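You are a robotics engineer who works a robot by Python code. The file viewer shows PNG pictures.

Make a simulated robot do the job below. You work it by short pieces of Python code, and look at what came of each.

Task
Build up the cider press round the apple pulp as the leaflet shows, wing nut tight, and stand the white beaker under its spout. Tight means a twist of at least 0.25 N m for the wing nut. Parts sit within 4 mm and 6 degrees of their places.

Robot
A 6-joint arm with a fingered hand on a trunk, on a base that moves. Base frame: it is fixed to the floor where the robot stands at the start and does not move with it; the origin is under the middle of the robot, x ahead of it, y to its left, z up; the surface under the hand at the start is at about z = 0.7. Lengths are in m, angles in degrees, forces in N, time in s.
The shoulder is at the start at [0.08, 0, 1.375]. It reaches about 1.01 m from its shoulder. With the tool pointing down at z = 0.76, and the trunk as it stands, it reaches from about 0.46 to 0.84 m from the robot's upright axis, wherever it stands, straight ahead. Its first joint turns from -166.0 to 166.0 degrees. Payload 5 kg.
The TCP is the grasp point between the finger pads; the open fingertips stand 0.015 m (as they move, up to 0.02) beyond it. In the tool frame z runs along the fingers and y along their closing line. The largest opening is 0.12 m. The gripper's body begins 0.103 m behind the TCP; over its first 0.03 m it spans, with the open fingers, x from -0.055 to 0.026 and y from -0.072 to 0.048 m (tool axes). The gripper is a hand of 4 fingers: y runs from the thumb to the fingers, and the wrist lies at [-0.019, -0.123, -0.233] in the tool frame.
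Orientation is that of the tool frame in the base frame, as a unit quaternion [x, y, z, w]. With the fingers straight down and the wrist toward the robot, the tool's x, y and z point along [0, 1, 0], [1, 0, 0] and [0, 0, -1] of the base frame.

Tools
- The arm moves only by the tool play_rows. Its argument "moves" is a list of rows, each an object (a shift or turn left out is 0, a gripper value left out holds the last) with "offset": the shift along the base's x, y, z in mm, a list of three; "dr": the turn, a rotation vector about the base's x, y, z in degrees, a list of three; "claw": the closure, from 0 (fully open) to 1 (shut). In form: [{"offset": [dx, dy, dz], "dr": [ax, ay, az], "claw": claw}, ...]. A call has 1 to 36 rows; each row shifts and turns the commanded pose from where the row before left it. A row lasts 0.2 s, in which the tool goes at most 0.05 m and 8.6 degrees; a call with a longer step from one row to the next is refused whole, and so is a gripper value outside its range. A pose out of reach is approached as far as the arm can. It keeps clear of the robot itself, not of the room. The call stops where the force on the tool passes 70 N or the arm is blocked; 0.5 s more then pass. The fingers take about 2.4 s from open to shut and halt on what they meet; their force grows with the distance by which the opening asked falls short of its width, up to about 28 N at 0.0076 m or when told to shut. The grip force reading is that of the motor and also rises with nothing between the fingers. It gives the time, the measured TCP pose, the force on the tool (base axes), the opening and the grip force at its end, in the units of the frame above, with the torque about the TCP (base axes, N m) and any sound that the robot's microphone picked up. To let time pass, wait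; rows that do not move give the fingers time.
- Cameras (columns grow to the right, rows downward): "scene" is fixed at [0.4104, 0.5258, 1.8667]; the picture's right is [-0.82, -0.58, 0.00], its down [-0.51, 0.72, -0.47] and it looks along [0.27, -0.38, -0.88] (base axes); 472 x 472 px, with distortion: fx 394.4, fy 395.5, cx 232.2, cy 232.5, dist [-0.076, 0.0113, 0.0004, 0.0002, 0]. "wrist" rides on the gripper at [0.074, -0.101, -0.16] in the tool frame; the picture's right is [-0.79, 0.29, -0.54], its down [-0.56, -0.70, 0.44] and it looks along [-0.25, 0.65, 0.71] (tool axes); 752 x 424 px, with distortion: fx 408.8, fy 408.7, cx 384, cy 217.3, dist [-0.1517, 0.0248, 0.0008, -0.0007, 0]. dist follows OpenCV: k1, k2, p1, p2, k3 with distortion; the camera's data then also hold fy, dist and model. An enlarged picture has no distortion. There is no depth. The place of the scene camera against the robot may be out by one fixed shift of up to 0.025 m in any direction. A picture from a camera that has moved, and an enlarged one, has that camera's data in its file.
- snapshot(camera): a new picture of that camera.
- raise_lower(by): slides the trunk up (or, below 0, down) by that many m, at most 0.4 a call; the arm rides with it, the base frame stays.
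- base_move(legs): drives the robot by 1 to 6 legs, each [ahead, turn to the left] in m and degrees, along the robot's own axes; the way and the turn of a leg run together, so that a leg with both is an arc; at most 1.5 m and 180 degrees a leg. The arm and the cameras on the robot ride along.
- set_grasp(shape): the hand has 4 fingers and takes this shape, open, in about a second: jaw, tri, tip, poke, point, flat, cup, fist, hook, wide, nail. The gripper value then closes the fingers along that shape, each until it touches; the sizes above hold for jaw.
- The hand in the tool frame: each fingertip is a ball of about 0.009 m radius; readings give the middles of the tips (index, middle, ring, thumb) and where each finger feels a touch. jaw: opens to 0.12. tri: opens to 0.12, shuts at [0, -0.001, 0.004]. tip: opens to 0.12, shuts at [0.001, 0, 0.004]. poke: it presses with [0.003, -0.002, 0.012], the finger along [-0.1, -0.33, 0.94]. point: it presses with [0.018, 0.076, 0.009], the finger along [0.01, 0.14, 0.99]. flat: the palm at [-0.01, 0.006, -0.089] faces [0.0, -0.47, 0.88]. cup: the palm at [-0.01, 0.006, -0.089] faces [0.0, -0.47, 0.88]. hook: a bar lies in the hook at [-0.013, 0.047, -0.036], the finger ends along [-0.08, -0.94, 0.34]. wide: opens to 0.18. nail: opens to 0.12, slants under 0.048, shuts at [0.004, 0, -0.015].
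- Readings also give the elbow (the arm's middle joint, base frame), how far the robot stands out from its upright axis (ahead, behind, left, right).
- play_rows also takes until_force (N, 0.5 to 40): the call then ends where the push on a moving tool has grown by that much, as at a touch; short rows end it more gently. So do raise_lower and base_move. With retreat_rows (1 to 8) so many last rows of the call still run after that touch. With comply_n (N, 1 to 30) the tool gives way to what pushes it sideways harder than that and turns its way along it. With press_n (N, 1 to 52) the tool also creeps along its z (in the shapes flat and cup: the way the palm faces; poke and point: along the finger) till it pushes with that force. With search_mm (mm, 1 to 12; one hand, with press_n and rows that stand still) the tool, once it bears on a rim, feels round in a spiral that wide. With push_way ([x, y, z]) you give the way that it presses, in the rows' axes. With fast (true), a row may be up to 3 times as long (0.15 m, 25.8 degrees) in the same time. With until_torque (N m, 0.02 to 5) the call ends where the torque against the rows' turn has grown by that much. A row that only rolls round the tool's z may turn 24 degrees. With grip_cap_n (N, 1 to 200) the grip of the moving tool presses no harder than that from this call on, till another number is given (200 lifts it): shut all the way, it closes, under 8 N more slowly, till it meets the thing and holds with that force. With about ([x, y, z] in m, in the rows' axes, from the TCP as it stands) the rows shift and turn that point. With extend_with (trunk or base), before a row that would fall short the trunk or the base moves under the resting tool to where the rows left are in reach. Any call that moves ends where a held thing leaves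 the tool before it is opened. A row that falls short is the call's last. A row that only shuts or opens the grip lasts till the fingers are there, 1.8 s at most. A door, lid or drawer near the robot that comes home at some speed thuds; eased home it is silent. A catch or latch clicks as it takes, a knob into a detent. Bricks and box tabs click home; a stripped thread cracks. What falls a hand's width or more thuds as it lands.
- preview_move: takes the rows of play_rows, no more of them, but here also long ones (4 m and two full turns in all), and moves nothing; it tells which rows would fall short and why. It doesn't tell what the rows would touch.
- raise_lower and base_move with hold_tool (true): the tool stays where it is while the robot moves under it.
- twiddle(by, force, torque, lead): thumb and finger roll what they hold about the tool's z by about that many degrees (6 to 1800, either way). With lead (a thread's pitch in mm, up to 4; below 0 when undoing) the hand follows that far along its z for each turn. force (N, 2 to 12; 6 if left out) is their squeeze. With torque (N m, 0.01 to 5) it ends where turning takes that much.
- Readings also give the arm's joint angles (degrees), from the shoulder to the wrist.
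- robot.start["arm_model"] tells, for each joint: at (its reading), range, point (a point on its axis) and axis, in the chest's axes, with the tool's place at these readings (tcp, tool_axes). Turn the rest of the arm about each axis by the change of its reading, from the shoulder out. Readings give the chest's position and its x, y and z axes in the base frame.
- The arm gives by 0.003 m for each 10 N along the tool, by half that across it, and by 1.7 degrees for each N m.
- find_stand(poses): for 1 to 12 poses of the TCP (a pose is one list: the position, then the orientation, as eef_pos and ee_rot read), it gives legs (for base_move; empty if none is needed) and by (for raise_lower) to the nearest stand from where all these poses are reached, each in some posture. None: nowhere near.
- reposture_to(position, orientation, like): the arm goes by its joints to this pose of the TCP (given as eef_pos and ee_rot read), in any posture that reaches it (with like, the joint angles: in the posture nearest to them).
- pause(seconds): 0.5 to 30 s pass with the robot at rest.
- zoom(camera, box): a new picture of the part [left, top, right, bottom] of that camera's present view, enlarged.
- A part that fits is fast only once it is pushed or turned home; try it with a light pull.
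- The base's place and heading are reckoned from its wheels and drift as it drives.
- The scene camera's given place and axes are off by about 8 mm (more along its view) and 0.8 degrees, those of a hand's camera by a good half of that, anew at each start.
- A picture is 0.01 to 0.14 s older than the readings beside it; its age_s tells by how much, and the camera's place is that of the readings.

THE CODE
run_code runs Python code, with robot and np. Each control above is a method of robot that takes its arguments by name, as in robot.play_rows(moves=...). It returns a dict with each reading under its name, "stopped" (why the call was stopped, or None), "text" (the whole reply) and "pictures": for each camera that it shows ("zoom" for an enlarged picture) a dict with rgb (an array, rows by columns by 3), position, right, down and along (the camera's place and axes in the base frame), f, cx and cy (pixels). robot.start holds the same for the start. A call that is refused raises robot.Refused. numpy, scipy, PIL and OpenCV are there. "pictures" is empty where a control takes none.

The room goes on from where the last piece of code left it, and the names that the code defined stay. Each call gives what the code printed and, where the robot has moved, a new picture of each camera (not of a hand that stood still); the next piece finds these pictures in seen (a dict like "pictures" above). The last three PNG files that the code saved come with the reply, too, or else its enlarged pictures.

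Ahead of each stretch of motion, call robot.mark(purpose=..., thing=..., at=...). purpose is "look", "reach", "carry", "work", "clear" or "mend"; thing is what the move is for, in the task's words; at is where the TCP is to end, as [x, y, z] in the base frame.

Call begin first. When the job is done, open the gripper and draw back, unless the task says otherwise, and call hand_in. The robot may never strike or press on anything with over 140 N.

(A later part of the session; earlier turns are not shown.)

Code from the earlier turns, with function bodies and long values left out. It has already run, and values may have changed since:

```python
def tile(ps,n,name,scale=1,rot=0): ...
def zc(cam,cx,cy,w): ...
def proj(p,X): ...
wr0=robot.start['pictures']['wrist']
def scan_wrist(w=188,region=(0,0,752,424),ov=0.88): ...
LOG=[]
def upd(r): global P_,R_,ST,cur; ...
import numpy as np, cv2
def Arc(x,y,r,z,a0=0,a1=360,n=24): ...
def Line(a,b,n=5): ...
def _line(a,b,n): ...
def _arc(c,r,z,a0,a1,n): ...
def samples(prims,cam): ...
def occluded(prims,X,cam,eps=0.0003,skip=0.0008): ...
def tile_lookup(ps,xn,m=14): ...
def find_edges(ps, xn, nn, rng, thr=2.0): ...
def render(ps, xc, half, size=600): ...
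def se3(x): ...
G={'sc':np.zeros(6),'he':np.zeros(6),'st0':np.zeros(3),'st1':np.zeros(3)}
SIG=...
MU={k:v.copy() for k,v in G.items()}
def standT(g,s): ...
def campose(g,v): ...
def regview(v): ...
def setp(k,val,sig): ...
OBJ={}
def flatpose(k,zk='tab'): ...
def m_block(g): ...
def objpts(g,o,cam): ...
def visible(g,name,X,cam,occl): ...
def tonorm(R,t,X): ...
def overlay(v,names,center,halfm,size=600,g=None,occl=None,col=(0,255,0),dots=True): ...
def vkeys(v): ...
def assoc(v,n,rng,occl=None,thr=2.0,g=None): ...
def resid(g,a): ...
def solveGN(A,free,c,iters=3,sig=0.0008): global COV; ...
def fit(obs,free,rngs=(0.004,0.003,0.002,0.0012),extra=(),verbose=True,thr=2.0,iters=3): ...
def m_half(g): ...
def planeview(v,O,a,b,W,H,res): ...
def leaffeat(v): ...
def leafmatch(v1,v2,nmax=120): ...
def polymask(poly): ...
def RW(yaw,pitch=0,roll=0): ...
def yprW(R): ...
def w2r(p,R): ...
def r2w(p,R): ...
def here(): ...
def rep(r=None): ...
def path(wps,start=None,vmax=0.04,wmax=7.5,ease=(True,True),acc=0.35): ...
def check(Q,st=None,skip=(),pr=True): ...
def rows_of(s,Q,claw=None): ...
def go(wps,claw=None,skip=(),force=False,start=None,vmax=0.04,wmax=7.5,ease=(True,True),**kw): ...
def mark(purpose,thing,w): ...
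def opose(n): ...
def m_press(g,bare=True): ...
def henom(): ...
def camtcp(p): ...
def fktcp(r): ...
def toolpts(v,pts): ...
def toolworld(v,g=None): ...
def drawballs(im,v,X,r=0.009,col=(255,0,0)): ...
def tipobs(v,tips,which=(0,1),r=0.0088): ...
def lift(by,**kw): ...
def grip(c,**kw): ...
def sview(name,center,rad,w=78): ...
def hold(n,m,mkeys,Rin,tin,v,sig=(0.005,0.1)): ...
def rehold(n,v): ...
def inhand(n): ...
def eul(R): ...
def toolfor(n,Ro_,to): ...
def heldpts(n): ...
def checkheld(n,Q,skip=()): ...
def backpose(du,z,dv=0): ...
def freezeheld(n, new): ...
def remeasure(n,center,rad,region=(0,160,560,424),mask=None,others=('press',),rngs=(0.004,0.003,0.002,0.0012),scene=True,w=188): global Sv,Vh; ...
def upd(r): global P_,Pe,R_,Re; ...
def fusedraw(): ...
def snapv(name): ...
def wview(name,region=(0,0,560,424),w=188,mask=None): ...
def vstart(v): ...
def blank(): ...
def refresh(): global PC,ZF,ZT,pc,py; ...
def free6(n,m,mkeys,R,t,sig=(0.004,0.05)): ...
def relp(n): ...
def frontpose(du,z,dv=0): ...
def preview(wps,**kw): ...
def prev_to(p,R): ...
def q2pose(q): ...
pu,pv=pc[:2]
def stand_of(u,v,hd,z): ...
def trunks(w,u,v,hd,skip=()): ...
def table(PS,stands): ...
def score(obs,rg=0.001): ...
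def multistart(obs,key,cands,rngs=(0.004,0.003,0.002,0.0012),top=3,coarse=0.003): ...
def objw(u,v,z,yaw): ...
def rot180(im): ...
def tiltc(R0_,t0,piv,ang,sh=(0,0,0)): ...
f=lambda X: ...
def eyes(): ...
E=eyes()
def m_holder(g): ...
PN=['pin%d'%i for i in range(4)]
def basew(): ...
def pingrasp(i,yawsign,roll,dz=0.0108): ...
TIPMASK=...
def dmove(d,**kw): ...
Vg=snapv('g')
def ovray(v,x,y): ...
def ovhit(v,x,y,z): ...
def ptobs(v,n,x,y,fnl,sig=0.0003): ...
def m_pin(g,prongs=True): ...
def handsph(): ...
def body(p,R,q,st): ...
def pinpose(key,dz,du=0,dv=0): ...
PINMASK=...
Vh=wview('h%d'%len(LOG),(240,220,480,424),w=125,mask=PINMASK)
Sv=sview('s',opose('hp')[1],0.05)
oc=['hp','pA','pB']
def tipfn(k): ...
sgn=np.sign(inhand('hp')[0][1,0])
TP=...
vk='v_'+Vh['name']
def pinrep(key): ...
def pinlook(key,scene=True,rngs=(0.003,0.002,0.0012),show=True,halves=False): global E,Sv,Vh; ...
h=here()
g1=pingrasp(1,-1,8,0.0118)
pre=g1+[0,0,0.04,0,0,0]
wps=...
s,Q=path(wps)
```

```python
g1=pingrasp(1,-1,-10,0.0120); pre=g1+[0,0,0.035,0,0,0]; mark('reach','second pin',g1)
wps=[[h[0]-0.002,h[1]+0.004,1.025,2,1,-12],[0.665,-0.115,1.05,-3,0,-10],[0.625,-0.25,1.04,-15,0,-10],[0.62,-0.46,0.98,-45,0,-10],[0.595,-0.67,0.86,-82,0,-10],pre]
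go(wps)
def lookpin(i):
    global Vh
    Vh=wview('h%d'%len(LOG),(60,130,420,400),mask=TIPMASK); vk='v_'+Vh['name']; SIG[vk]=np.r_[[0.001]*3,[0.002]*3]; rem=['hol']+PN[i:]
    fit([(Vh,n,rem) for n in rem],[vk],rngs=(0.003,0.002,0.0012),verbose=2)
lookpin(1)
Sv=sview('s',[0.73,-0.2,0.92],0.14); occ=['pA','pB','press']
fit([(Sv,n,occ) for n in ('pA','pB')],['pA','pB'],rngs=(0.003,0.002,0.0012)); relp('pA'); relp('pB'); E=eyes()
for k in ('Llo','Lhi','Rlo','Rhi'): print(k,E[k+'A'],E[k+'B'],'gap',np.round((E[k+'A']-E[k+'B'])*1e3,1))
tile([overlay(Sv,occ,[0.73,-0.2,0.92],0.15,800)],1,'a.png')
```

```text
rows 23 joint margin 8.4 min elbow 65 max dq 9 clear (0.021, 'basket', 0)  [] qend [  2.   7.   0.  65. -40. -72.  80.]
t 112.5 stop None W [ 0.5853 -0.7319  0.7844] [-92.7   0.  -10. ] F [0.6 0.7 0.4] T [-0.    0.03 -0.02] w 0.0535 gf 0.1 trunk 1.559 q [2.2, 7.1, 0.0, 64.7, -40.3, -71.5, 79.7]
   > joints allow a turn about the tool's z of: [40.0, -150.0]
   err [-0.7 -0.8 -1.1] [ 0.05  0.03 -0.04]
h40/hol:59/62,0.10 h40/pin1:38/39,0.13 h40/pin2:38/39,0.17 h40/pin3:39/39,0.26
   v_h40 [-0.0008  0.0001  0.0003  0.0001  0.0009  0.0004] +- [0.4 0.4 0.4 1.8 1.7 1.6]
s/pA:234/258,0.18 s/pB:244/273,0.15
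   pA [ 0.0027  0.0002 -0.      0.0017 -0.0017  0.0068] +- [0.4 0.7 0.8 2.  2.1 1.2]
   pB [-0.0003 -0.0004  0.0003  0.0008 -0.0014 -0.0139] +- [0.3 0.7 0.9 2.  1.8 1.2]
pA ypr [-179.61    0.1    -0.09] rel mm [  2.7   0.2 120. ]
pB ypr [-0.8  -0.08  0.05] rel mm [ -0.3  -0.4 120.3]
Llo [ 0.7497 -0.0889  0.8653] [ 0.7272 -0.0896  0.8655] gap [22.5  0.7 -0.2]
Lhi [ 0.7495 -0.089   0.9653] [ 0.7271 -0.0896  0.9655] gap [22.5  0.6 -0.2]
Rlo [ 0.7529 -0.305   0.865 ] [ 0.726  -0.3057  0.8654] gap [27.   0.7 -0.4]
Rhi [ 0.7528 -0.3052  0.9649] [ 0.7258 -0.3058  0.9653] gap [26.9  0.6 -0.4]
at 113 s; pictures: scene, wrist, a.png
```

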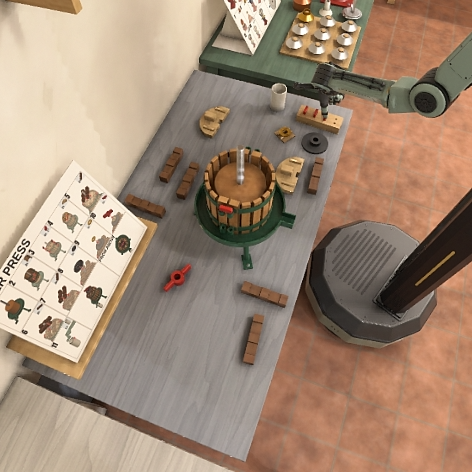

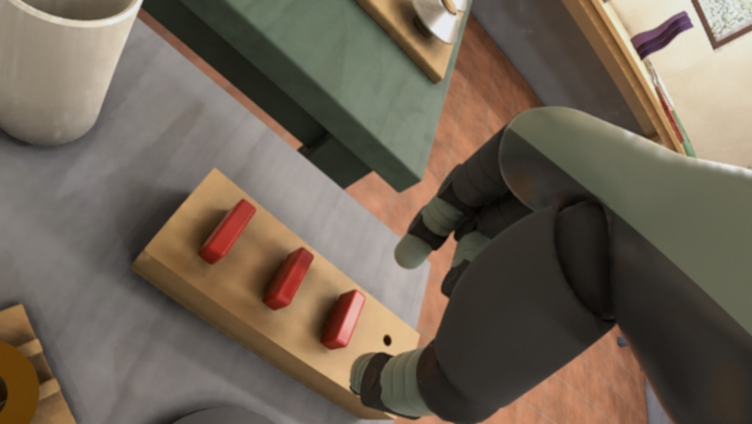

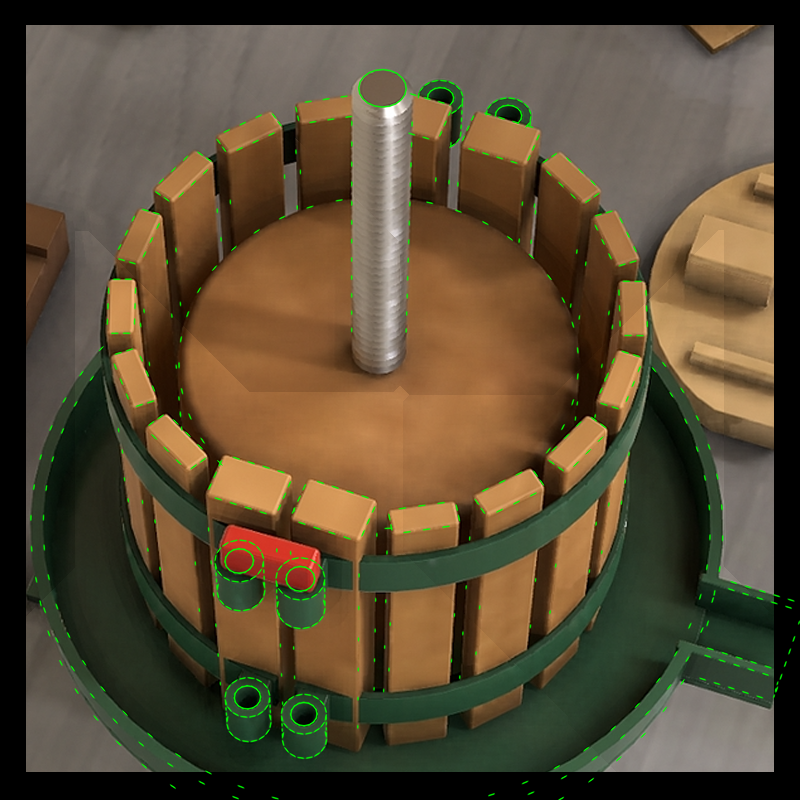

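```python
def pickpin(i,g,cap=10):
    global Vg,Rin_,tin_
    go([g],start=vstart(Vh),vmax=0.02)
    grip(1.0,grip_cap_n=cap); print(cur['fingertips'])
    Vg=snapv('g'); G['v_g']=G['v_'+Vh['name']].copy(); pg,Rg=toolworld(Vg); G.pop('v_g'); Rp,tp=opose('pin%d'%i); Rin_,tin_=Rg.T@Rp,Rg.T@(tp-pg); print('in hand',tin_)
    hold('hp',m_pin,['pnd'],Rin_,tin_,Vg,sig=(0.001,0.06))
pickpin(1,g1)
```

```text
rows 4 joint margin 23.9 min elbow 54 max dq 4 clear (0.056, 'table', 3)  [] qend [  2.  10.   0.  54. -42. -66.  85.]
t 113.8 stop None W [ 0.5864 -0.7306  0.7503] [-92.6   0.1 -10. ] F [ 0.2 -0.1 -0.7] T [-0.03  0.02 -0.02] w 0.0535 gf 0.1 trunk 1.559 q [2.0, 10.4, 0.0, 53.7, -42.4, -65.8, 85.3]
   > joints allow a turn about the tool's z of: [30.0, -130.0]
   err [ 0.4  0.4 -0.1] [ 0.14  0.13 -0.03]
t 115.3 stop None W [ 0.5866 -0.7309  0.7506] [-92.5   0.2 -10. ] F [-0.7 -1.6  0.3] T [-0.04  0.01  0.  ] w 0.0304 gf 10.0 trunk 1.559 q [2.0, 10.4, 0.0, 53.8, -42.5, -65.8, 85.3]
   > mean force: [-0.05, -0.29, 0.06]
   > touch: [[0.001, 0.016, 0.0045], -, -, [-0.0002, -0.0177, 0.0036]]
   > joints allow a turn about the tool's z of: [30.0, -130.0]
[[0.0008, 0.0228, 0.0053], [-0.0105, -0.0037, -0.0597], [-0.0336, -0.0078, -0.0685], [-0.0003, -0.0247, 0.003]]
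in hand [0.0029 0.0001 0.0163]
at 115 s; pictures: scene, wrist
```

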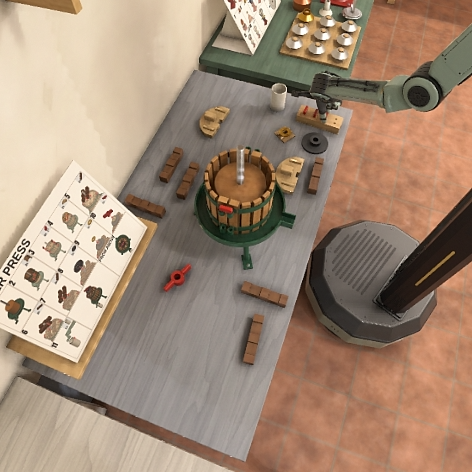

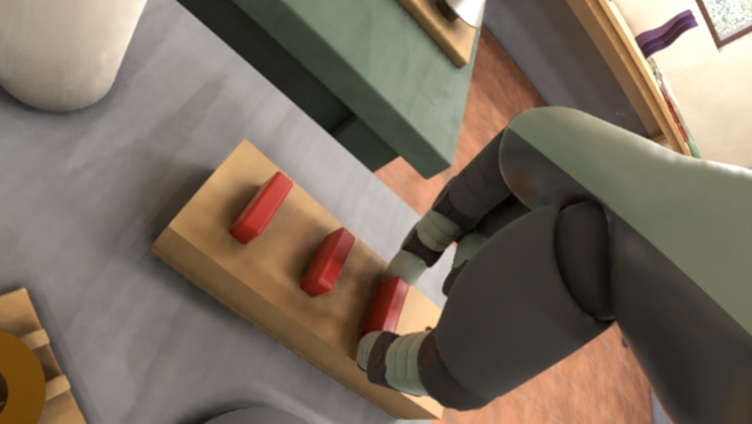

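```python
h=here(); e=pinpose('Rhi',0.034); mark('carry','second pin',pinpose('Rhi',0))
wps=[h+[0,0,0.035,0,0,0],[0.61,-0.68,0.87,-78,0,-10],[0.69,-0.48,1.0,-35,0,-10],[e[0]-0.003,e[1]-0.03,1.035,e[3]-4,e[4],e[5]],e]
s,Q=path(wps,acc=0.25); assert check(Q)[1]>0.008; assert checkheld('hp',Q)>0.004
go(wps)
Vh=wview('h%d'%len(LOG),(240,220,480,424),w=125,mask=PINMASK); rehold('hp',Vh); Sv=sview('s',opose('hp')[1],0.05)
vk='v_'+Vh['name']; SIG[vk]=np.r_[[0.001]*3,[0.002]*3]
fit([(Vh,'pA',oc),(Vh,'pB',oc),(Vh,'hp',oc)],[vk,'hp'],rngs=(0.0025,0.002,0.0012),verbose=2); pinrep('Rhi')
tile([overlay(Vh,oc,opose('hp')[1]+[0,0,-0.015],0.04,700),overlay(Sv,oc,opose('hp')[1]+[0,0,-0.015],0.04,700)],2,'a.png')
```

```text
rows 19 joint margin 13.4 min elbow 57 max dq 9 clear (0.043, 'basket', 18)  [] qend [-45.   5.   0. 106. -22. -80.  17.]
held {'table': (0.0266, 0), 'pulp': (0.0453, 18), 'basket': (0.0091, 18)}
rows 17 joint margin 13.4 min elbow 59 max dq 10 clear (0.043, 'basket', 16)  [] qend [-45.   5.   0. 106. -22. -80.  17.]
t 119.3 stop None W [ 0.7405 -0.3049  1.0167] [ 1.1  0.2 -9.9] F [ 0.5 -0.1 -0.5] T [0.04 0.02 0.02] w 0.0296 gf 9.7 trunk 1.559 q [-44.9, 5.7, 0.0, 106.2, -21.8, -80.0, 17.5]
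   > touch: [[0.0004, 0.0175, 0.0046], -, -, [0.0007, -0.0181, 0.0034]]
   > joints allow a turn about the tool's z of: [80.0, -120.0]
   err [1.4 0.7 1. ] [-0.19  0.07  0.11]
h43/pA:55/297,0.14 h43/pB:64/229,0.16 h43/hp:49/49,0.14
   v_h43 [-0.0013  0.0009 -0.0007  0.001   0.0011 -0.0004] +- [0.5 0.5 0.6 1.8 1.8 1.8]
   hp [-0.0002 -0.0005  0.0003  0.0047 -0.0048 -0.0099] +- [ 0.5  0.7  0.8 33.3 28.6 18.5]
pin [-178.4    -0.36    0.11] [ 0.7386 -0.3041  0.999 ] tips-holes mm [-3.4  1.3  7.7] [1.6 1.3 7.5]
at 119 s; pictures: scene, wrist, a.png
```

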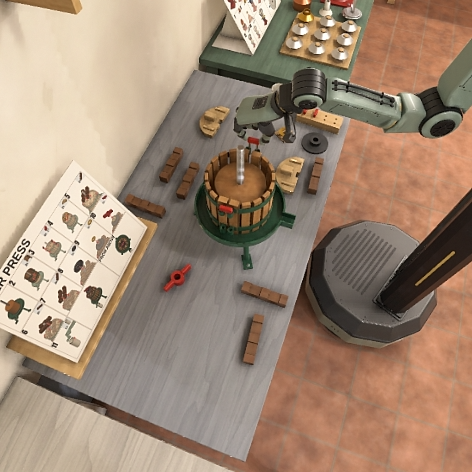

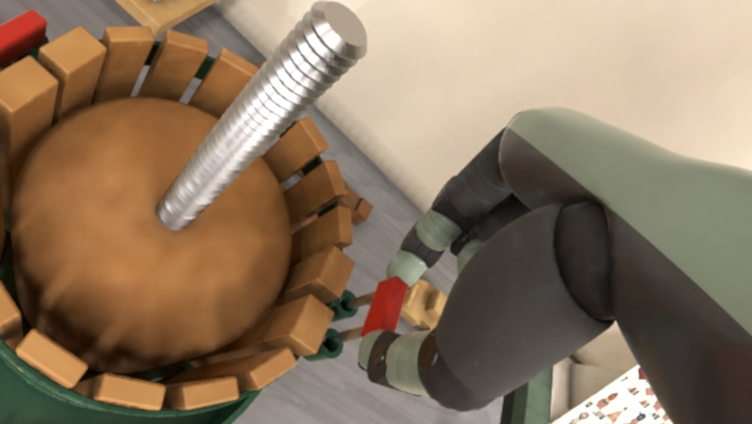

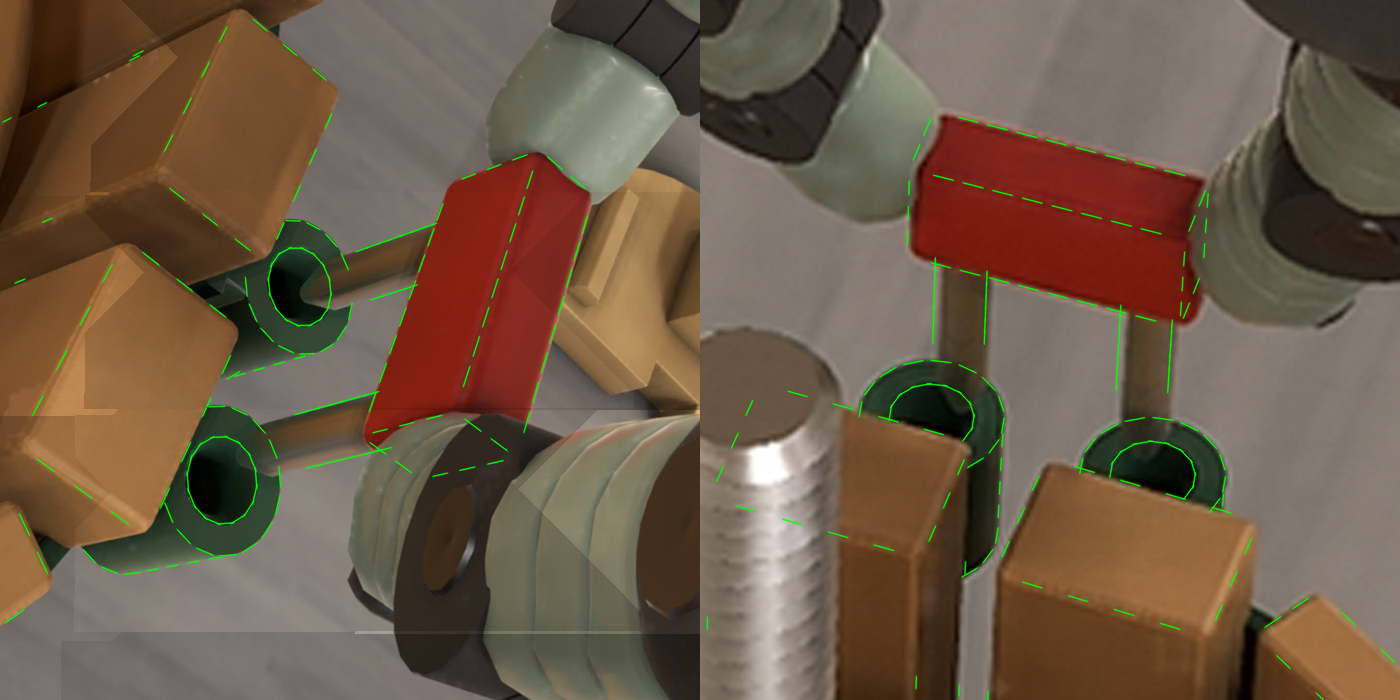

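```python
fit([(Vh,'pA',oc),(Vh,'pB',oc),(Vh,'hp',oc),(Sv,'hp',oc+['press'])],[vk,'hp'],rngs=(0.0015,0.001),verbose=2); pinrep('Rhi')
mark('work','second pin',pinpose('Rhi',0))
go([pinpose('Rhi',0.029),pinpose('Rhi',0.023),pinpose('Rhi',0.018,-0.001),pinpose('Rhi',-0.003,-0.0015)],start=vstart(Vh),vmax=0.005,wmax=2,ease=(False,False),until_force=7)
print(cur['fingertips']); pinlook('Rhi',halves=True); relp('pA'); relp('pB')
```

```text
h43/pA:56/297,0.14 h43/pB:64/229,0.15 h43/hp:49/49,0.09 s/hp:56/65,0.23
   v_h43 [-0.0015  0.001  -0.0005  0.0011  0.0009 -0.0005] +- [0.4 0.5 0.6 1.8 1.8 1.8]
   hp [-0.0001 -0.001  -0.0002  0.0098  0.011  -0.0146] +- [ 0.4  0.4  0.6 17.  21.6 15.4]
pin [-178.18   -0.67   -0.81] [ 0.7378 -0.3036  0.9997] tips-holes mm [-4.3  2.3  8.4] [0.7 2.2 8.2]
rows 8 joint margin 20.6 min elbow 101 max dq 1 clear (0.01, 'basket', 7)  [] qend [-46.   4.   0. 101. -24. -74.  21.]
t 121.4 stop None W [ 0.7394 -0.3062  0.9811] [  0.6   1.1 -10.7] F [0.3 0.2 6.1] T [ 0.01  0.05 -0.01] w 0.0296 gf 9.9 trunk 1.559 q [-45.3, 4.2, 0.0, 101.4, -23.7, -74.0, 20.7]
   > touch: [[0.0011, 0.0171, 0.0047], -, -, [0.0001, -0.0175, 0.0033]]
   > joints allow a turn about the tool's z of: [90.0, -150.0]
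   err [ 0.8 -0.8  2.6] [0.03 0.23 0.01]
[[0.0008, 0.0228, 0.0053], [-0.0113, -0.0025, -0.0684], [-0.0331, -0.0057, -0.0766], [-0.0003, -0.0247, 0.003]]
h44/hp:29/29,0.16 h44/pA:25/268,0.25 h44/pB:47/194,0.18 s/hp:31/33,0.17 s/pA:53/321,0.30 s/pB:73/314,0.29
   hp [-0.0001 -0.0004 -0.0003 -0.0032 -0.0369 -0.0301] +- [ 0.4  0.5  0.8 35.2 25.2 21.5]
   v_h44 [-0.0011  0.0001  0.      0.0002  0.0005 -0.0004] +- [0.5 0.6 0.7 1.9 1.9 1.9]
   pA [ 0.0028  0.0009 -0.0003  0.0157 -0.0223  0.0199] +- [0.8 0.9 1.  4.9 6.3 7.3]
   pB [-0.0009 -0.0019 -0.0006 -0.0079  0.0042 -0.0043] +- [0.7 1.1 1.1 5.8 4.5 3.5]
pin [-177.7     0.73    2.75] [ 0.7382 -0.3069  0.9648] tips-holes mm [ -1.8  -1.4 -24.7] [  0.5  -2.6 -26.9]
pA ypr [-178.87    1.29   -0.88] rel mm [  2.8   0.9 119.7]
pB ypr [-0.25  0.24 -0.45] rel mm [ -0.9  -1.9 119.4]
at 121 s; pictures: scene, wrist, a.png
```

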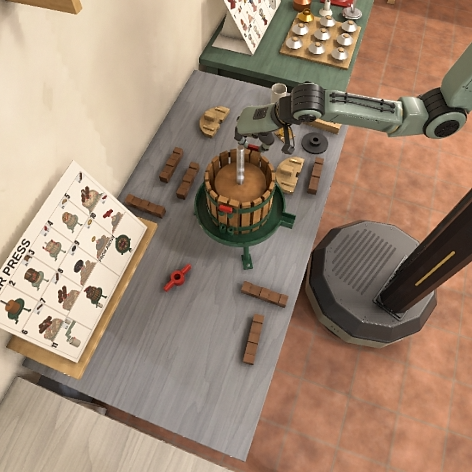

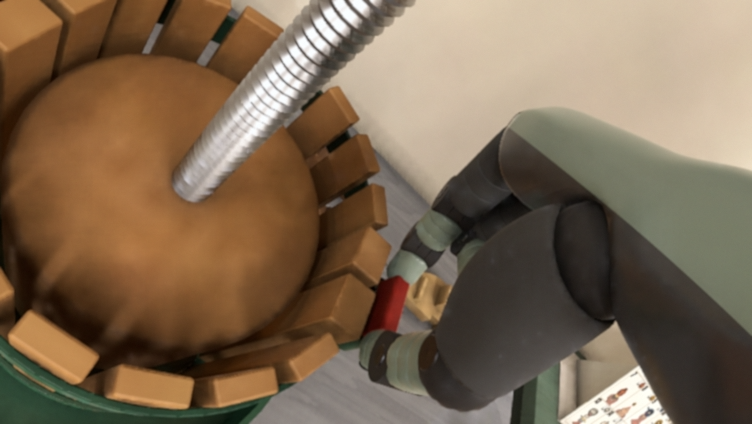

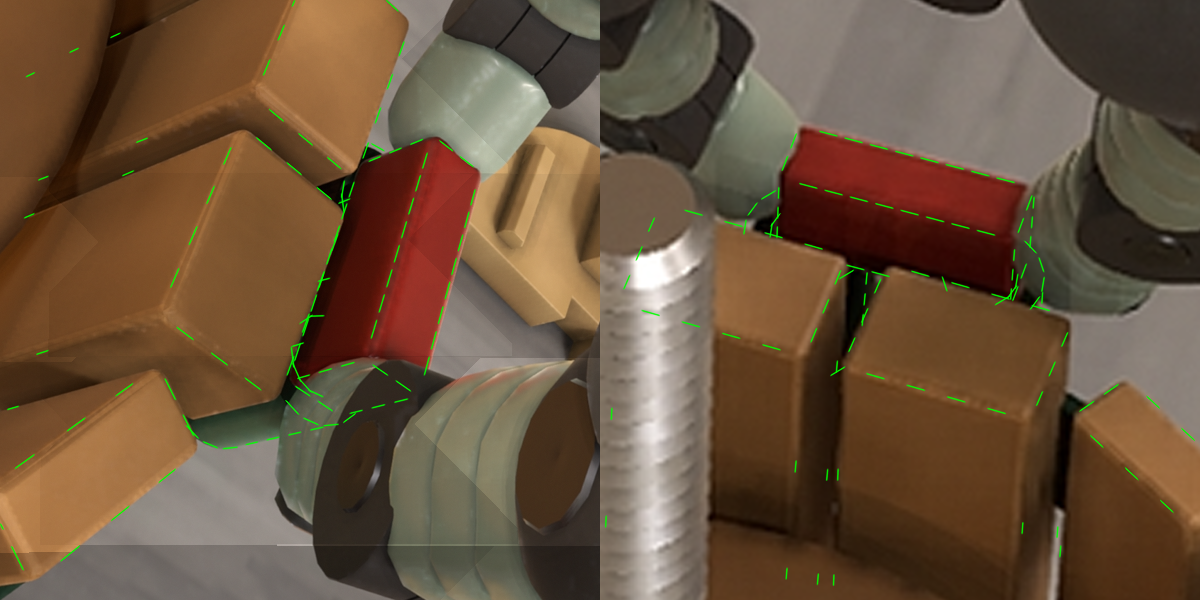

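```python
h=here(); mark('clear','second pin',h[:3]+[0,-0.03,0.04])
upd(robot.play_rows(moves=[dmove([0,0,1.5],claw=0.56)])); rep()
tn,Rn=henom(); camt=dict(wr0); camt['position']=tn; camt['right'],camt['down'],camt['along']=Rn.T
for r in (30,35,40,45,50):
    d=np.array([-np.sin(np.radians(r)),0,np.cos(np.radians(r))]); c=np.array([0,0,0.004])
    print(r,np.round(proj(camt,[c+0.037*d+[0,0.011,0],c+0.037*d-[0,0.011,0],c+0.045*d+[0,0.011,0]])).ravel())
    g=pingrasp(2,-1,r,0.011); check([g,g+[0,0,0.04,0,0,0],[pu,pv-0.108,0.879,0,0,r]])
```

```text
t 122.1 stop None W [ 0.7398 -0.3065  0.9789] [  0.6   0.9 -10.7] F [0.1 0.2 0.2] T [-0.03  0.03  0.  ] w 0.0318 gf 0.1 trunk 1.559 q [-45.3, 4.2, 0.0, 101.2, -23.7, -74.0, 20.7]
   > touch: [[0.0005, 0.0164, 0.005], -, -, [-0.0003, -0.0166, 0.0043]]
   > joints allow a turn about the tool's z of: [90.0, -140.0]
30 [382. 319. 371. 353. 381. 325.]
rows 3 joint margin 10.5 min elbow 61 max dq 104 clear (0.016, 'basket', 2)  [] qend [-23.  -0.   0.  83.  32. -46.  -2.]
35 [388. 320. 376. 354. 388. 327.]
rows 3 joint margin 9.5 min elbow 59 max dq 116 clear (0.017, 'basket', 2)  [] qend [-20.   0.   0.  80.  40. -46.  -8.]
40 [393. 322. 382. 356. 394. 329.]
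rows 3 joint margin 9.0 min elbow 56 max dq 132 clear (0.018, 'basket', 2)  [] qend [-18.   1.   0.  77.  48. -46. -13.]
45 [398. 323. 387. 357. 400. 330.]
rows 3 joint margin -4.2 min elbow 51 max dq 316 clear (0.019, 'basket', 2) BAD [(0, [7])] qend [-16.   2.   0.  73.  56. -47. -19.]
50 [403. 324. 393. 358. 406. 331.]
rows 3 joint margin -4.4 min elbow 46 max dq 179 clear (0.021, 'basket', 2) BAD [(1, [7])] qend [-14.   3.   0.  69.  64. -49. -24.]
at 122 s; pictures: scene, wrist
```

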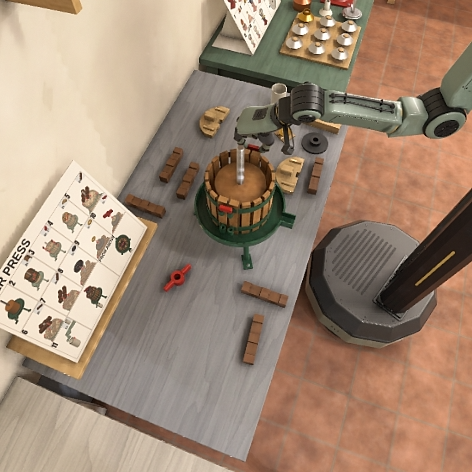

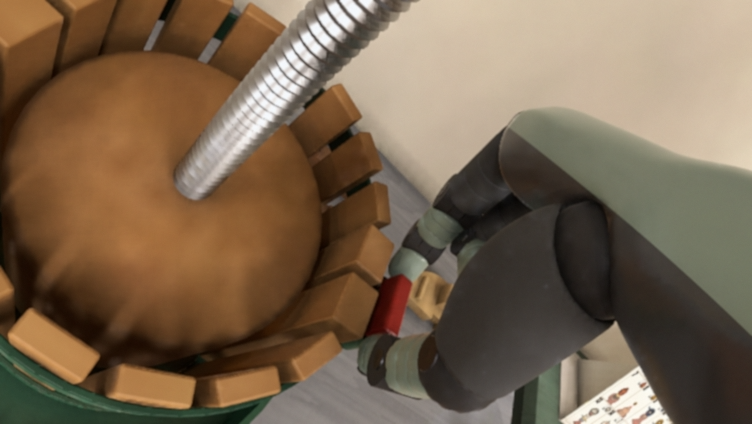

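```python
grip(0.55)
h=here(); g2=pingrasp(2,-1,38,0.0112); pre=g2+[-0.004,0,0.032,0,0,0]; mark('reach','third pin',g2)
wps=[h+[0,-0.006,0.035,0,0,0],[0.725,-0.43,1.0,-20,0,5],[0.66,-0.62,0.90,-65,0,25],[0.618,-0.72,0.82,-88,0,36],pre]
s,Q=path(wps); assert check(Q)[1]>0.008; preview(wps)
go(wps); lookpin(2)
Sv=sview('s',[0.73,-0.2,0.92],0.14)
for n in ('pA','pB'): G[n][:]=[0.001 if n=='pA' else 0,0,0,0,0,0]
fit([(Sv,n,occ) for n in ('pA','pB')],['pA','pB'],rngs=(0.003,0.002,0.0012)); relp('pA'); relp('pB'); E=eyes()
for k in ('Llo','Lhi','Rlo','Rhi'): print(k,E[k+'A'],E[k+'B'],'gap',np.round((E[k+'A']-E[k+'B'])*1e3,1))
tile([overlay(Sv,occ,[0.73,-0.2,0.92],0.15,800)],1,'a.png')
```

```text
t 122.9 stop None W [ 0.7396 -0.3066  0.9791] [  0.6   0.9 -10.7] F [ 0.3  0.2 -0.9] T [-0.03  0.01 -0.02] w 0.0516 gf 0.1 trunk 1.559 q [-45.3, 4.2, 0.0, 101.2, -23.7, -74.0, 20.7]
   > mean force: [0.12, -0.07, 0.38]
   > joints allow a turn about the tool's z of: [90.0, -140.0]
rows 18 joint margin 2.3 min elbow 68 max dq 17 clear (0.022, 'basket', 0)  [] qend [ 13.  -7.   0.  68. -53. -19. 117.]
every row is in reach
fingertips at the last pose, as now bent (base frame): [[0.798, -0.585, 0.777], [0.744, -0.555, 0.82], [0.72, -0.556, 0.813], [0.782, -0.515, 0.779]]
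rows 18 joint margin 2.3 min elbow 68 max dq 17 clear (0.022, 'basket', 0)  [] qend [ 13.  -7.   0.  68. -53. -19. 117.]
t 127.0 stop None W [ 0.6189 -0.7339  0.7817] [-92.7  -0.2  37.9] F [-0.2  0.6  0.3] T [-0.02 -0.03  0.01] w 0.0519 gf 0.1 trunk 1.559 q [13.4, -7.0, 0.0, 68.4, -51.4, -19.2, 114.9]
   > joints allow a turn about the tool's z of: [150.0, -10.0]
   err [-0.  -1.1  1.3] [ 0.01 -0.23 -0.05]
h47/hol:22/44,0.07 h47/pin2:22/22,0.24 h47/pin3:39/39,0.10
   v_h47 [-0.0005  0.0003 -0.0003  0.0004  0.0005  0.    ] +- [0.5 0.5 0.7 1.8 1.8 1.9]
s/pA:211/250,0.19 s/pB:234/273,0.18
   pA [ 0.0013  0.0005  0.0003  0.0012 -0.0007 -0.0116] +- [0.4 0.7 0.9 2.2 2.2 1.4]
   pB [ 0.0004 -0.0004  0.0003  0.0012 -0.0024 -0.0061] +- [0.3 0.7 0.9 2.2 1.8 1.2]
pA ypr [179.33   0.04  -0.07] rel mm [  1.3   0.5 120.3]
pB ypr [-0.35 -0.14  0.07] rel mm [  0.4  -0.4 120.3]
Llo [ 0.7503 -0.0887  0.8656] [ 0.727  -0.0896  0.8656] gap [23.3  0.9  0.1]
Lhi [ 0.7502 -0.0888  0.9656] [ 0.7267 -0.0897  0.9655] gap [23.4  0.9  0.1]
Rlo [ 0.7495 -0.3049  0.8654] [ 0.7274 -0.3057  0.8653] gap [22.1  0.9  0.1]
Rhi [ 0.7494 -0.305   0.9653] [ 0.7272 -0.3058  0.9653] gap [22.3  0.9  0.1]
at 127 s; pictures: scene, wrist, a.png
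```

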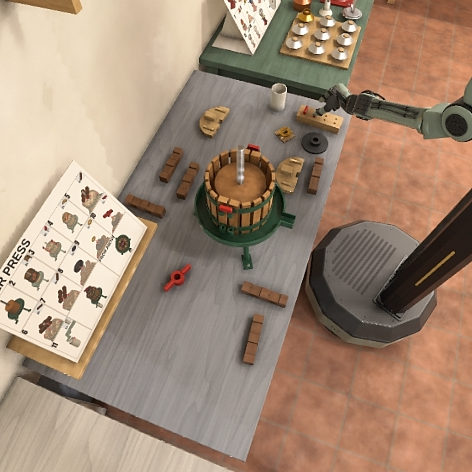

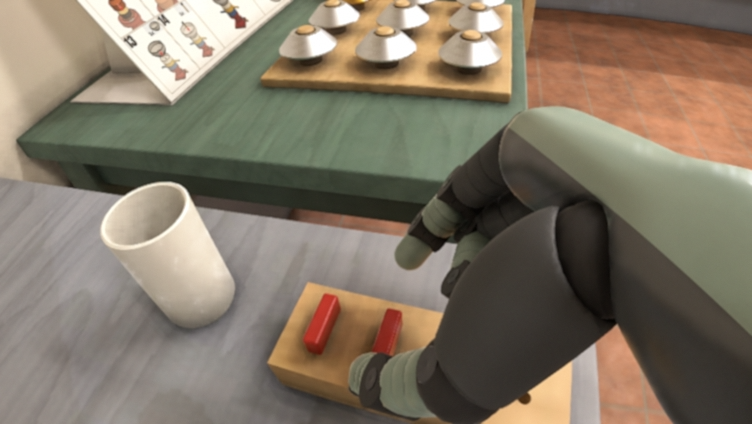

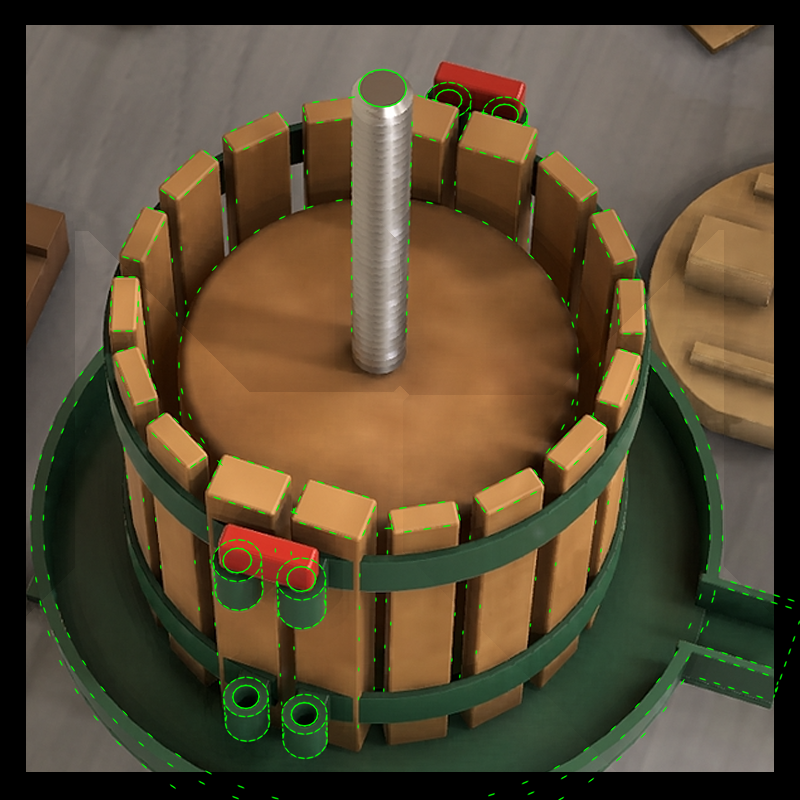

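```python
Vbk=Vh; Vbk['ps']=Vbk['ps']+scan_wrist(188,(80,165,270,340))
s,Q=path([g2],vstart(Vh),vmax=0.012); check(Q)
go([g2],start=vstart(Vh),vmax=0.012)
grip(1.0,grip_cap_n=10); print(cur['fingertips'])
def holdpin(i):
    Vg=snapv('g'); G['v_g']=G['v_'+Vh['name']].copy(); pg,Rg=toolworld(Vg); G.pop('v_g'); Rp,tp=opose('pin%d'%i); print('in hand',Rg.T@(tp-pg))
    hold('hp',m_pin,['pnd'],Rg.T@Rp,Rg.T@(tp-pg),Vg,sig=(0.001,0.06))
holdpin(2)
h=here(); e=pinpose('Rlo',0.036,0,-0.075); print(e)
wps=[h+[0,0,0.035,0,0,0],[0.645,-0.69,0.85,-72,0,38],[0.72,-0.52,0.915,-25,0,38],e]
s,Q=path(wps,vmax=0.03,wmax=6); check(Q); checkheld('hp',Q); blank()
```

```text
rows 5 joint margin 9.8 min elbow 57 max dq 7 clear (0.049, 'table', 4)  [] qend [ 13.  -3.   0.  57. -73. -16. 138.]
rows 5 joint margin 9.8 min elbow 57 max dq 7 clear (0.049, 'table', 4)  [] qend [ 13.  -3.   0.  57. -73. -16. 138.]
t 128.3 stop None W [ 0.6238 -0.7319  0.749 ] [-92.6  -0.2  37.8] F [ 0.5 -0.3  0.3] T [0.02 0.01 0.02] w 0.0519 gf 0.1 trunk 1.559 q [12.5, -2.8, 0.0, 57.1, -71.5, -16.5, 136.4]
   > joints allow a turn about the tool's z of: [150.0, 0.0]
   err [0.8 0.9 0.6] [ 0.06 -0.2  -0.21]
t 130.0 stop None W [ 0.6229 -0.733   0.749 ] [-92.7   0.3  38. ] F [0.1 0.5 0.5] T [-0.03  0.02 -0.02] w 0.033 gf 4.8 trunk 1.559 q [12.4, -2.8, 0.0, 56.8, -74.2, -16.5, 139.0]
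   > mean force: [0.23, 0.2, 0.12]
   > touch: [[0.0019, 0.0153, 0.0041], -, -, [-0.0065, -0.031, 0.0142]]
   > joints allow a turn about the tool's z of: [150.0, 0.0]
[[0.0015, 0.0212, 0.0048], [-0.0109, -0.0037, -0.0642], [-0.0334, -0.0077, -0.0715], [0.0005, -0.0291, 0.0027]]
in hand [-0.0061  0.0001  0.0133]
[ 0.7385 -0.3837  0.9156  2.4195  0.2761 38.0195]
rows 20 joint margin 4.6 min elbow 61 max dq 22 clear (0.06, 'table', 0)  [] qend [ -7.   2.   0.  83.  48. -60. -18.]
held {'table': (0.0281, 0), 'tray': (0.0584, 19)}
at 130 s; pictures: scene, wrist, z.png
```

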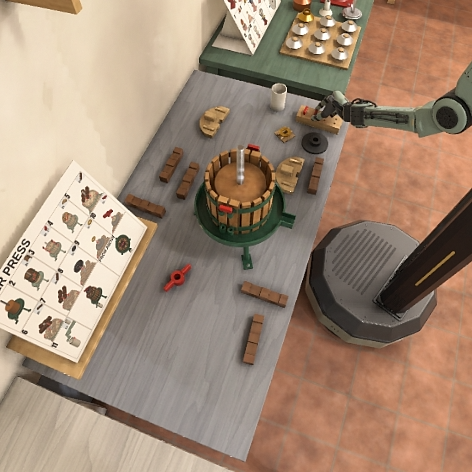

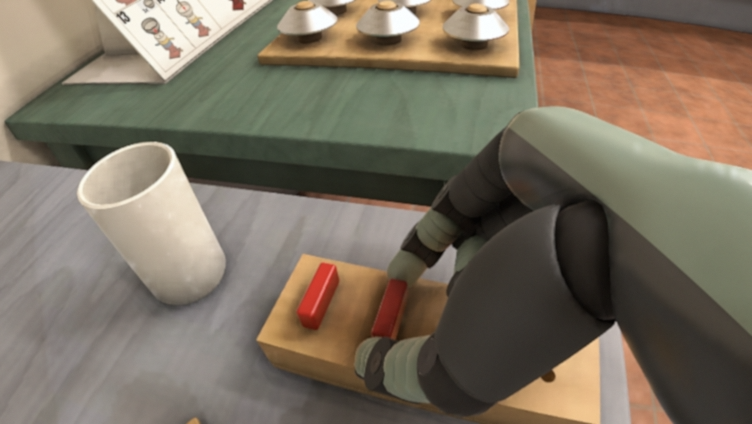

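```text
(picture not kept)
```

```python
upd(robot.play_rows(moves=[dmove([0,0,1.1]),{},{},{}])); rep(); print(cur['fingertips']); tile([zc('wrist',390,310,150)],1,'a.png')
```

```text
t 131.0 stop None W [ 0.6227 -0.7321  0.7489] [-92.7   0.2  38. ] F [-0.1 -0.9  0.6] T [-0.03  0.02  0.  ] w 0.033 gf 4.4 trunk 1.559 q [12.5, -3.0, 0.0, 57.1, -73.5, -16.6, 138.2]
   > mean force: [0.09, 0.03, -0.35]
   > touch: [[0.0011, 0.0142, 0.0052], -, -, [0.0002, -0.019, 0.0039]]
   > joints allow a turn about the tool's z of: [150.0, 0.0]
[[0.0015, 0.0212, 0.0048], [-0.0113, -0.0034, -0.0665], [-0.0333, -0.0066, -0.0751], [0.0013, -0.0277, 0.0031]]
at 131 s; pictures: scene, wrist, a.png
```

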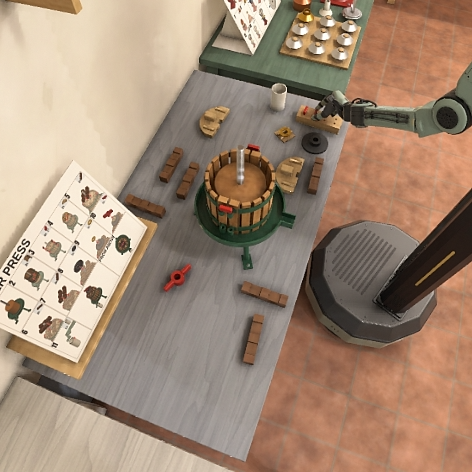

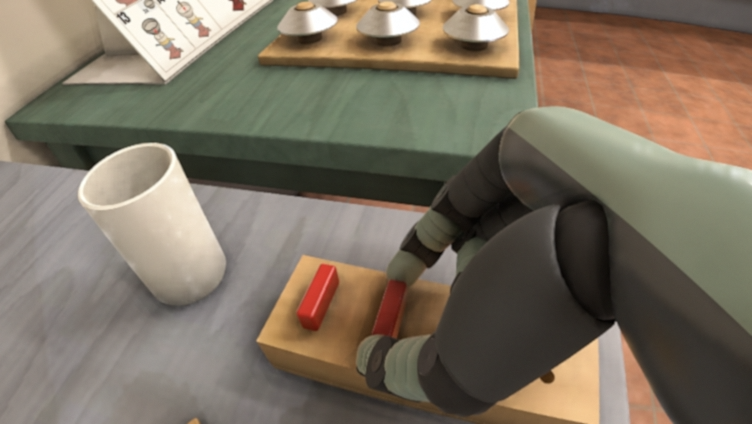

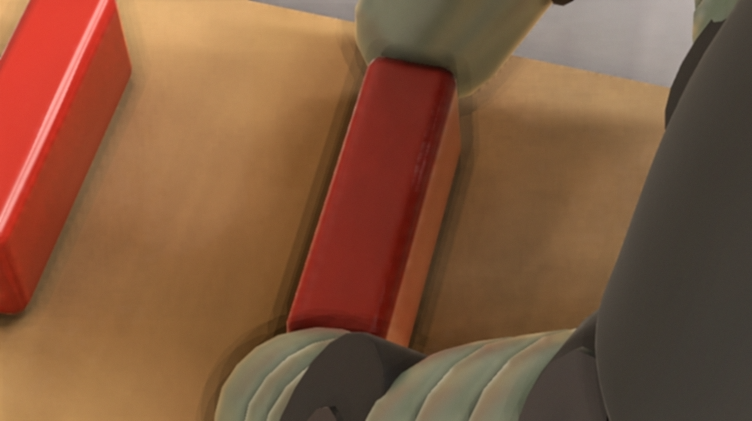

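```python
grip(1.0,grip_cap_n=12); print(cur['fingertips']); blank()
```

```text
t 131.7 stop None W [ 0.623  -0.7319  0.7492] [-92.7   0.2  38. ] F [-0.7  0.5  1.1] T [0.04 0.01 0.02] w 0.0284 gf 5.5 trunk 1.559 q [12.5, -3.0, 0.0, 57.2, -73.4, -16.5, 138.1]
   > mean force: [-0.1, -0.22, 0.13]
   > touch: [[0.0009, 0.0146, 0.0053], -, -, [-0.0012, -0.0215, 0.0045]]
   > joints allow a turn about the tool's z of: [150.0, 0.0]
[[0.0015, 0.0212, 0.0048], [-0.0102, -0.0045, -0.0677], [-0.0328, -0.0064, -0.0759], [-0.0004, -0.0268, 0.0037]]
at 132 s; pictures: scene, wrist, z.png
```

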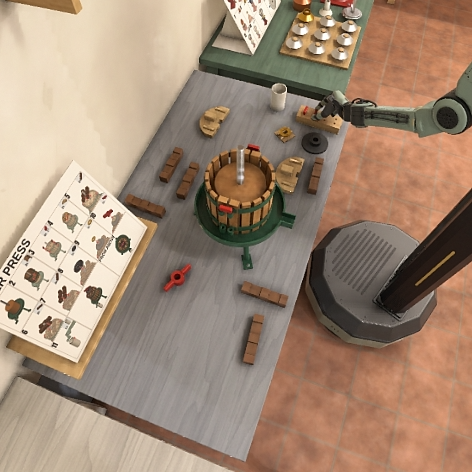

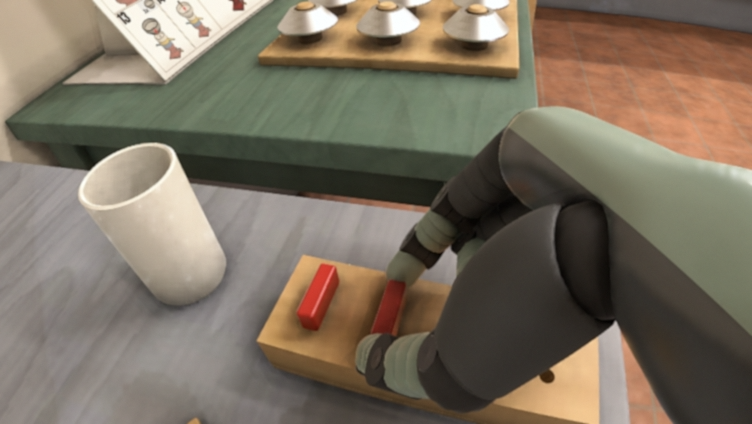

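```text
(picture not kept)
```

```python
holdpin(2); OBJ['hp']['tin']=OBJ['hp']['tin']+[0,-0.0028,0]
h=here(); e=pinpose('Rlo',0.036,0,-0.075); mark('carry','third pin',pinpose('Rlo',0))
wps=[h+[0,0,0.035,0,0,0],[0.645,-0.69,0.85,-72,0,38],[0.72,-0.52,0.915,-25,0,38],e]
go(wps,vmax=0.025,wmax=5.5); print(cur['fingertips'])
Vh=wview('h%d'%len(LOG),(60,160,480,424),w=150,mask=PINMASK); rehold('hp',Vh); Sv=sview('s',opose('hp')[1],0.05)
vk='v_'+Vh['name']; SIG[vk]=np.r_[[0.001]*3,[0.002]*3]; oc=['hp','pA','pB','press']
fit([(Vh,n,oc) for n in oc]+[(Sv,'hp',oc)],[vk,'hp'],rngs=(0.0025,0.002,0.0012),verbose=2); pinrep('Rlo')
tile([overlay(Vh,oc,opose('hp')[1]+[0,0.035,-0.015],0.07,700),overlay(Sv,oc,opose('hp')[1]+[0,0,-0.005],0.04,700)],2,'a.png')
```

```text
in hand [-0.0062  0.0011  0.0134]
rows 22 joint margin 4.6 min elbow 60 max dq 21 clear (0.058, 'table', 0)  [] qend [ -7.   2.   0.  83.  47. -60. -18.]
t 136.5 stop None W [ 0.7404 -0.384   0.9157] [ 2.2 -0.2 37.9] F [-1.1 -0.2 -0.5] T [ 0.02 -0.03 -0.01] w 0.0288 gf 5.4 trunk 1.559 q [-6.9, 2.5, 0.0, 82.8, 47.0, -60.5, -17.7]
   > touch: [[0.0009, 0.0156, 0.0053], -, -, [0.0009, -0.0194, 0.0045]]
   > joints allow a turn about the tool's z of: [160.0, -70.0]
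   err [ 0.2 -0.4 -0.1] [-0.26 -0.4  -0.11]
[[0.0018, 0.021, 0.0044], [-0.0114, -0.0026, -0.069], [-0.0327, -0.0053, -0.0783], [-0.0001, -0.0263, 0.0033]]
h52/hp:29/29,0.24 h52/pA:84/210,0.20 h52/pB:133/238,0.20 h52/press:47/187,0.17 s/hp:49/65,0.23
   v_h52 [-0.0009  0.001   0.0004 -0.0006  0.0011  0.001 ] +- [0.3 0.4 0.3 1.3 1.1 1.4]
   hp [-0.0003 -0.0006  0.0007  0.0114 -0.0139  0.0009] +- [ 0.3  0.4  0.4 15.  17.9 19.8]
pin [-177.63   -1.01    0.94] [ 0.7367 -0.3797  0.9008] tips-holes mm [ -2.3 -74.9   9. ] [ -2.2 -74.9   9.5]
at 137 s; pictures: scene, wrist, a.png
```

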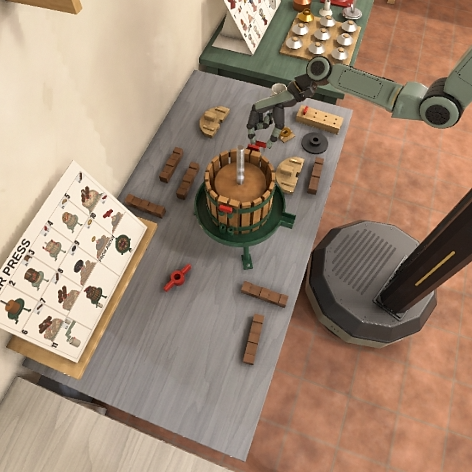

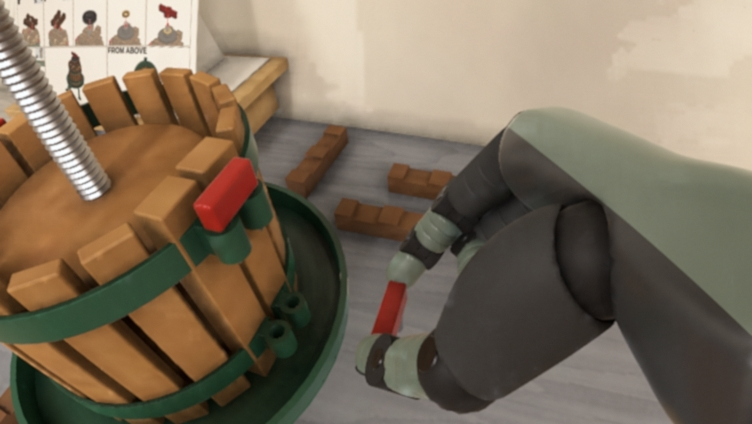

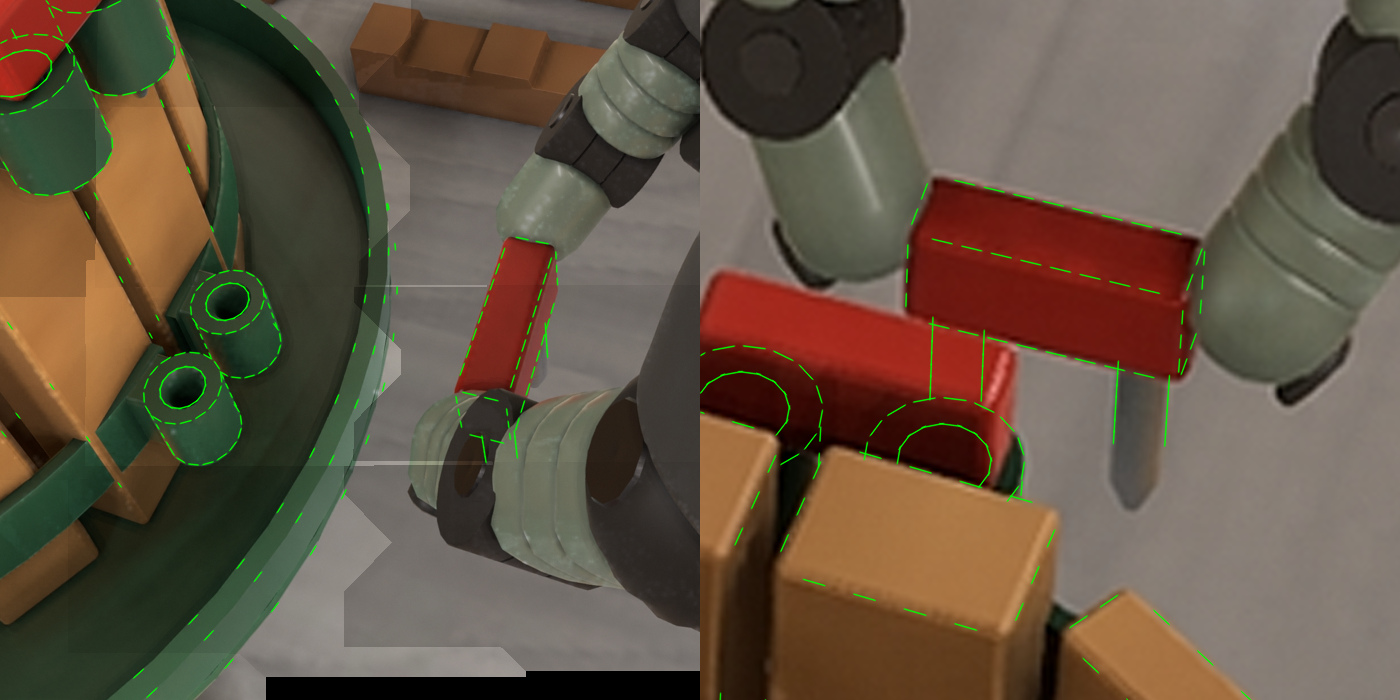

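```python
sgn=np.sign(inhand('hp')[0][1,0]); SIG['hp'][3:]=0.15
TP=[ptobs(Sv,'hp',431,508,tipfn(-sgn)),ptobs(Vh,'hp',536,388,tipfn(sgn),0.0006)]
solveGN(TP,['hp'],0.002,4)
fit([(Vh,n,oc) for n in oc]+[(Sv,'hp',oc)],[vk,'hp'],rngs=(0.0015,0.001,0.001),verbose=2,extra=TP); pinrep('Rlo'); print([np.round(resid(G,a)*1e3,2) for a in TP])
tile([overlay(Vh,oc,opose('hp')[1]+[0,0,-0.005],0.035,700),overlay(Sv,oc,opose('hp')[1]+[0,0,-0.005],0.04,700)],2,'a.png')
```

```text
h52/hp:18/27,0.41 h52/pA:84/210,0.19 h52/pB:133/238,0.20 h52/press:46/187,0.17 s/hp:47/65,0.31
   v_h52 [-0.0009  0.001   0.0004 -0.0005  0.0009  0.0013] +- [0.3 0.4 0.3 1.4 1.1 1.4]
   hp [-0.0005 -0.0009  0.001  -0.0513  0.0074  0.1158] +- [ 0.4  0.4  0.4 14.7 11.1 21.9]
pin [174.99  -2.22  -0.14] [ 0.7366 -0.3792  0.9005] tips-holes mm [ -3.  -75.1   8.5] [ -2.8 -72.4   9.4]
[array([ 0.3 , -0.04]), array([-0.32, -0.9 ])]
at 137 s; pictures: a.png
```

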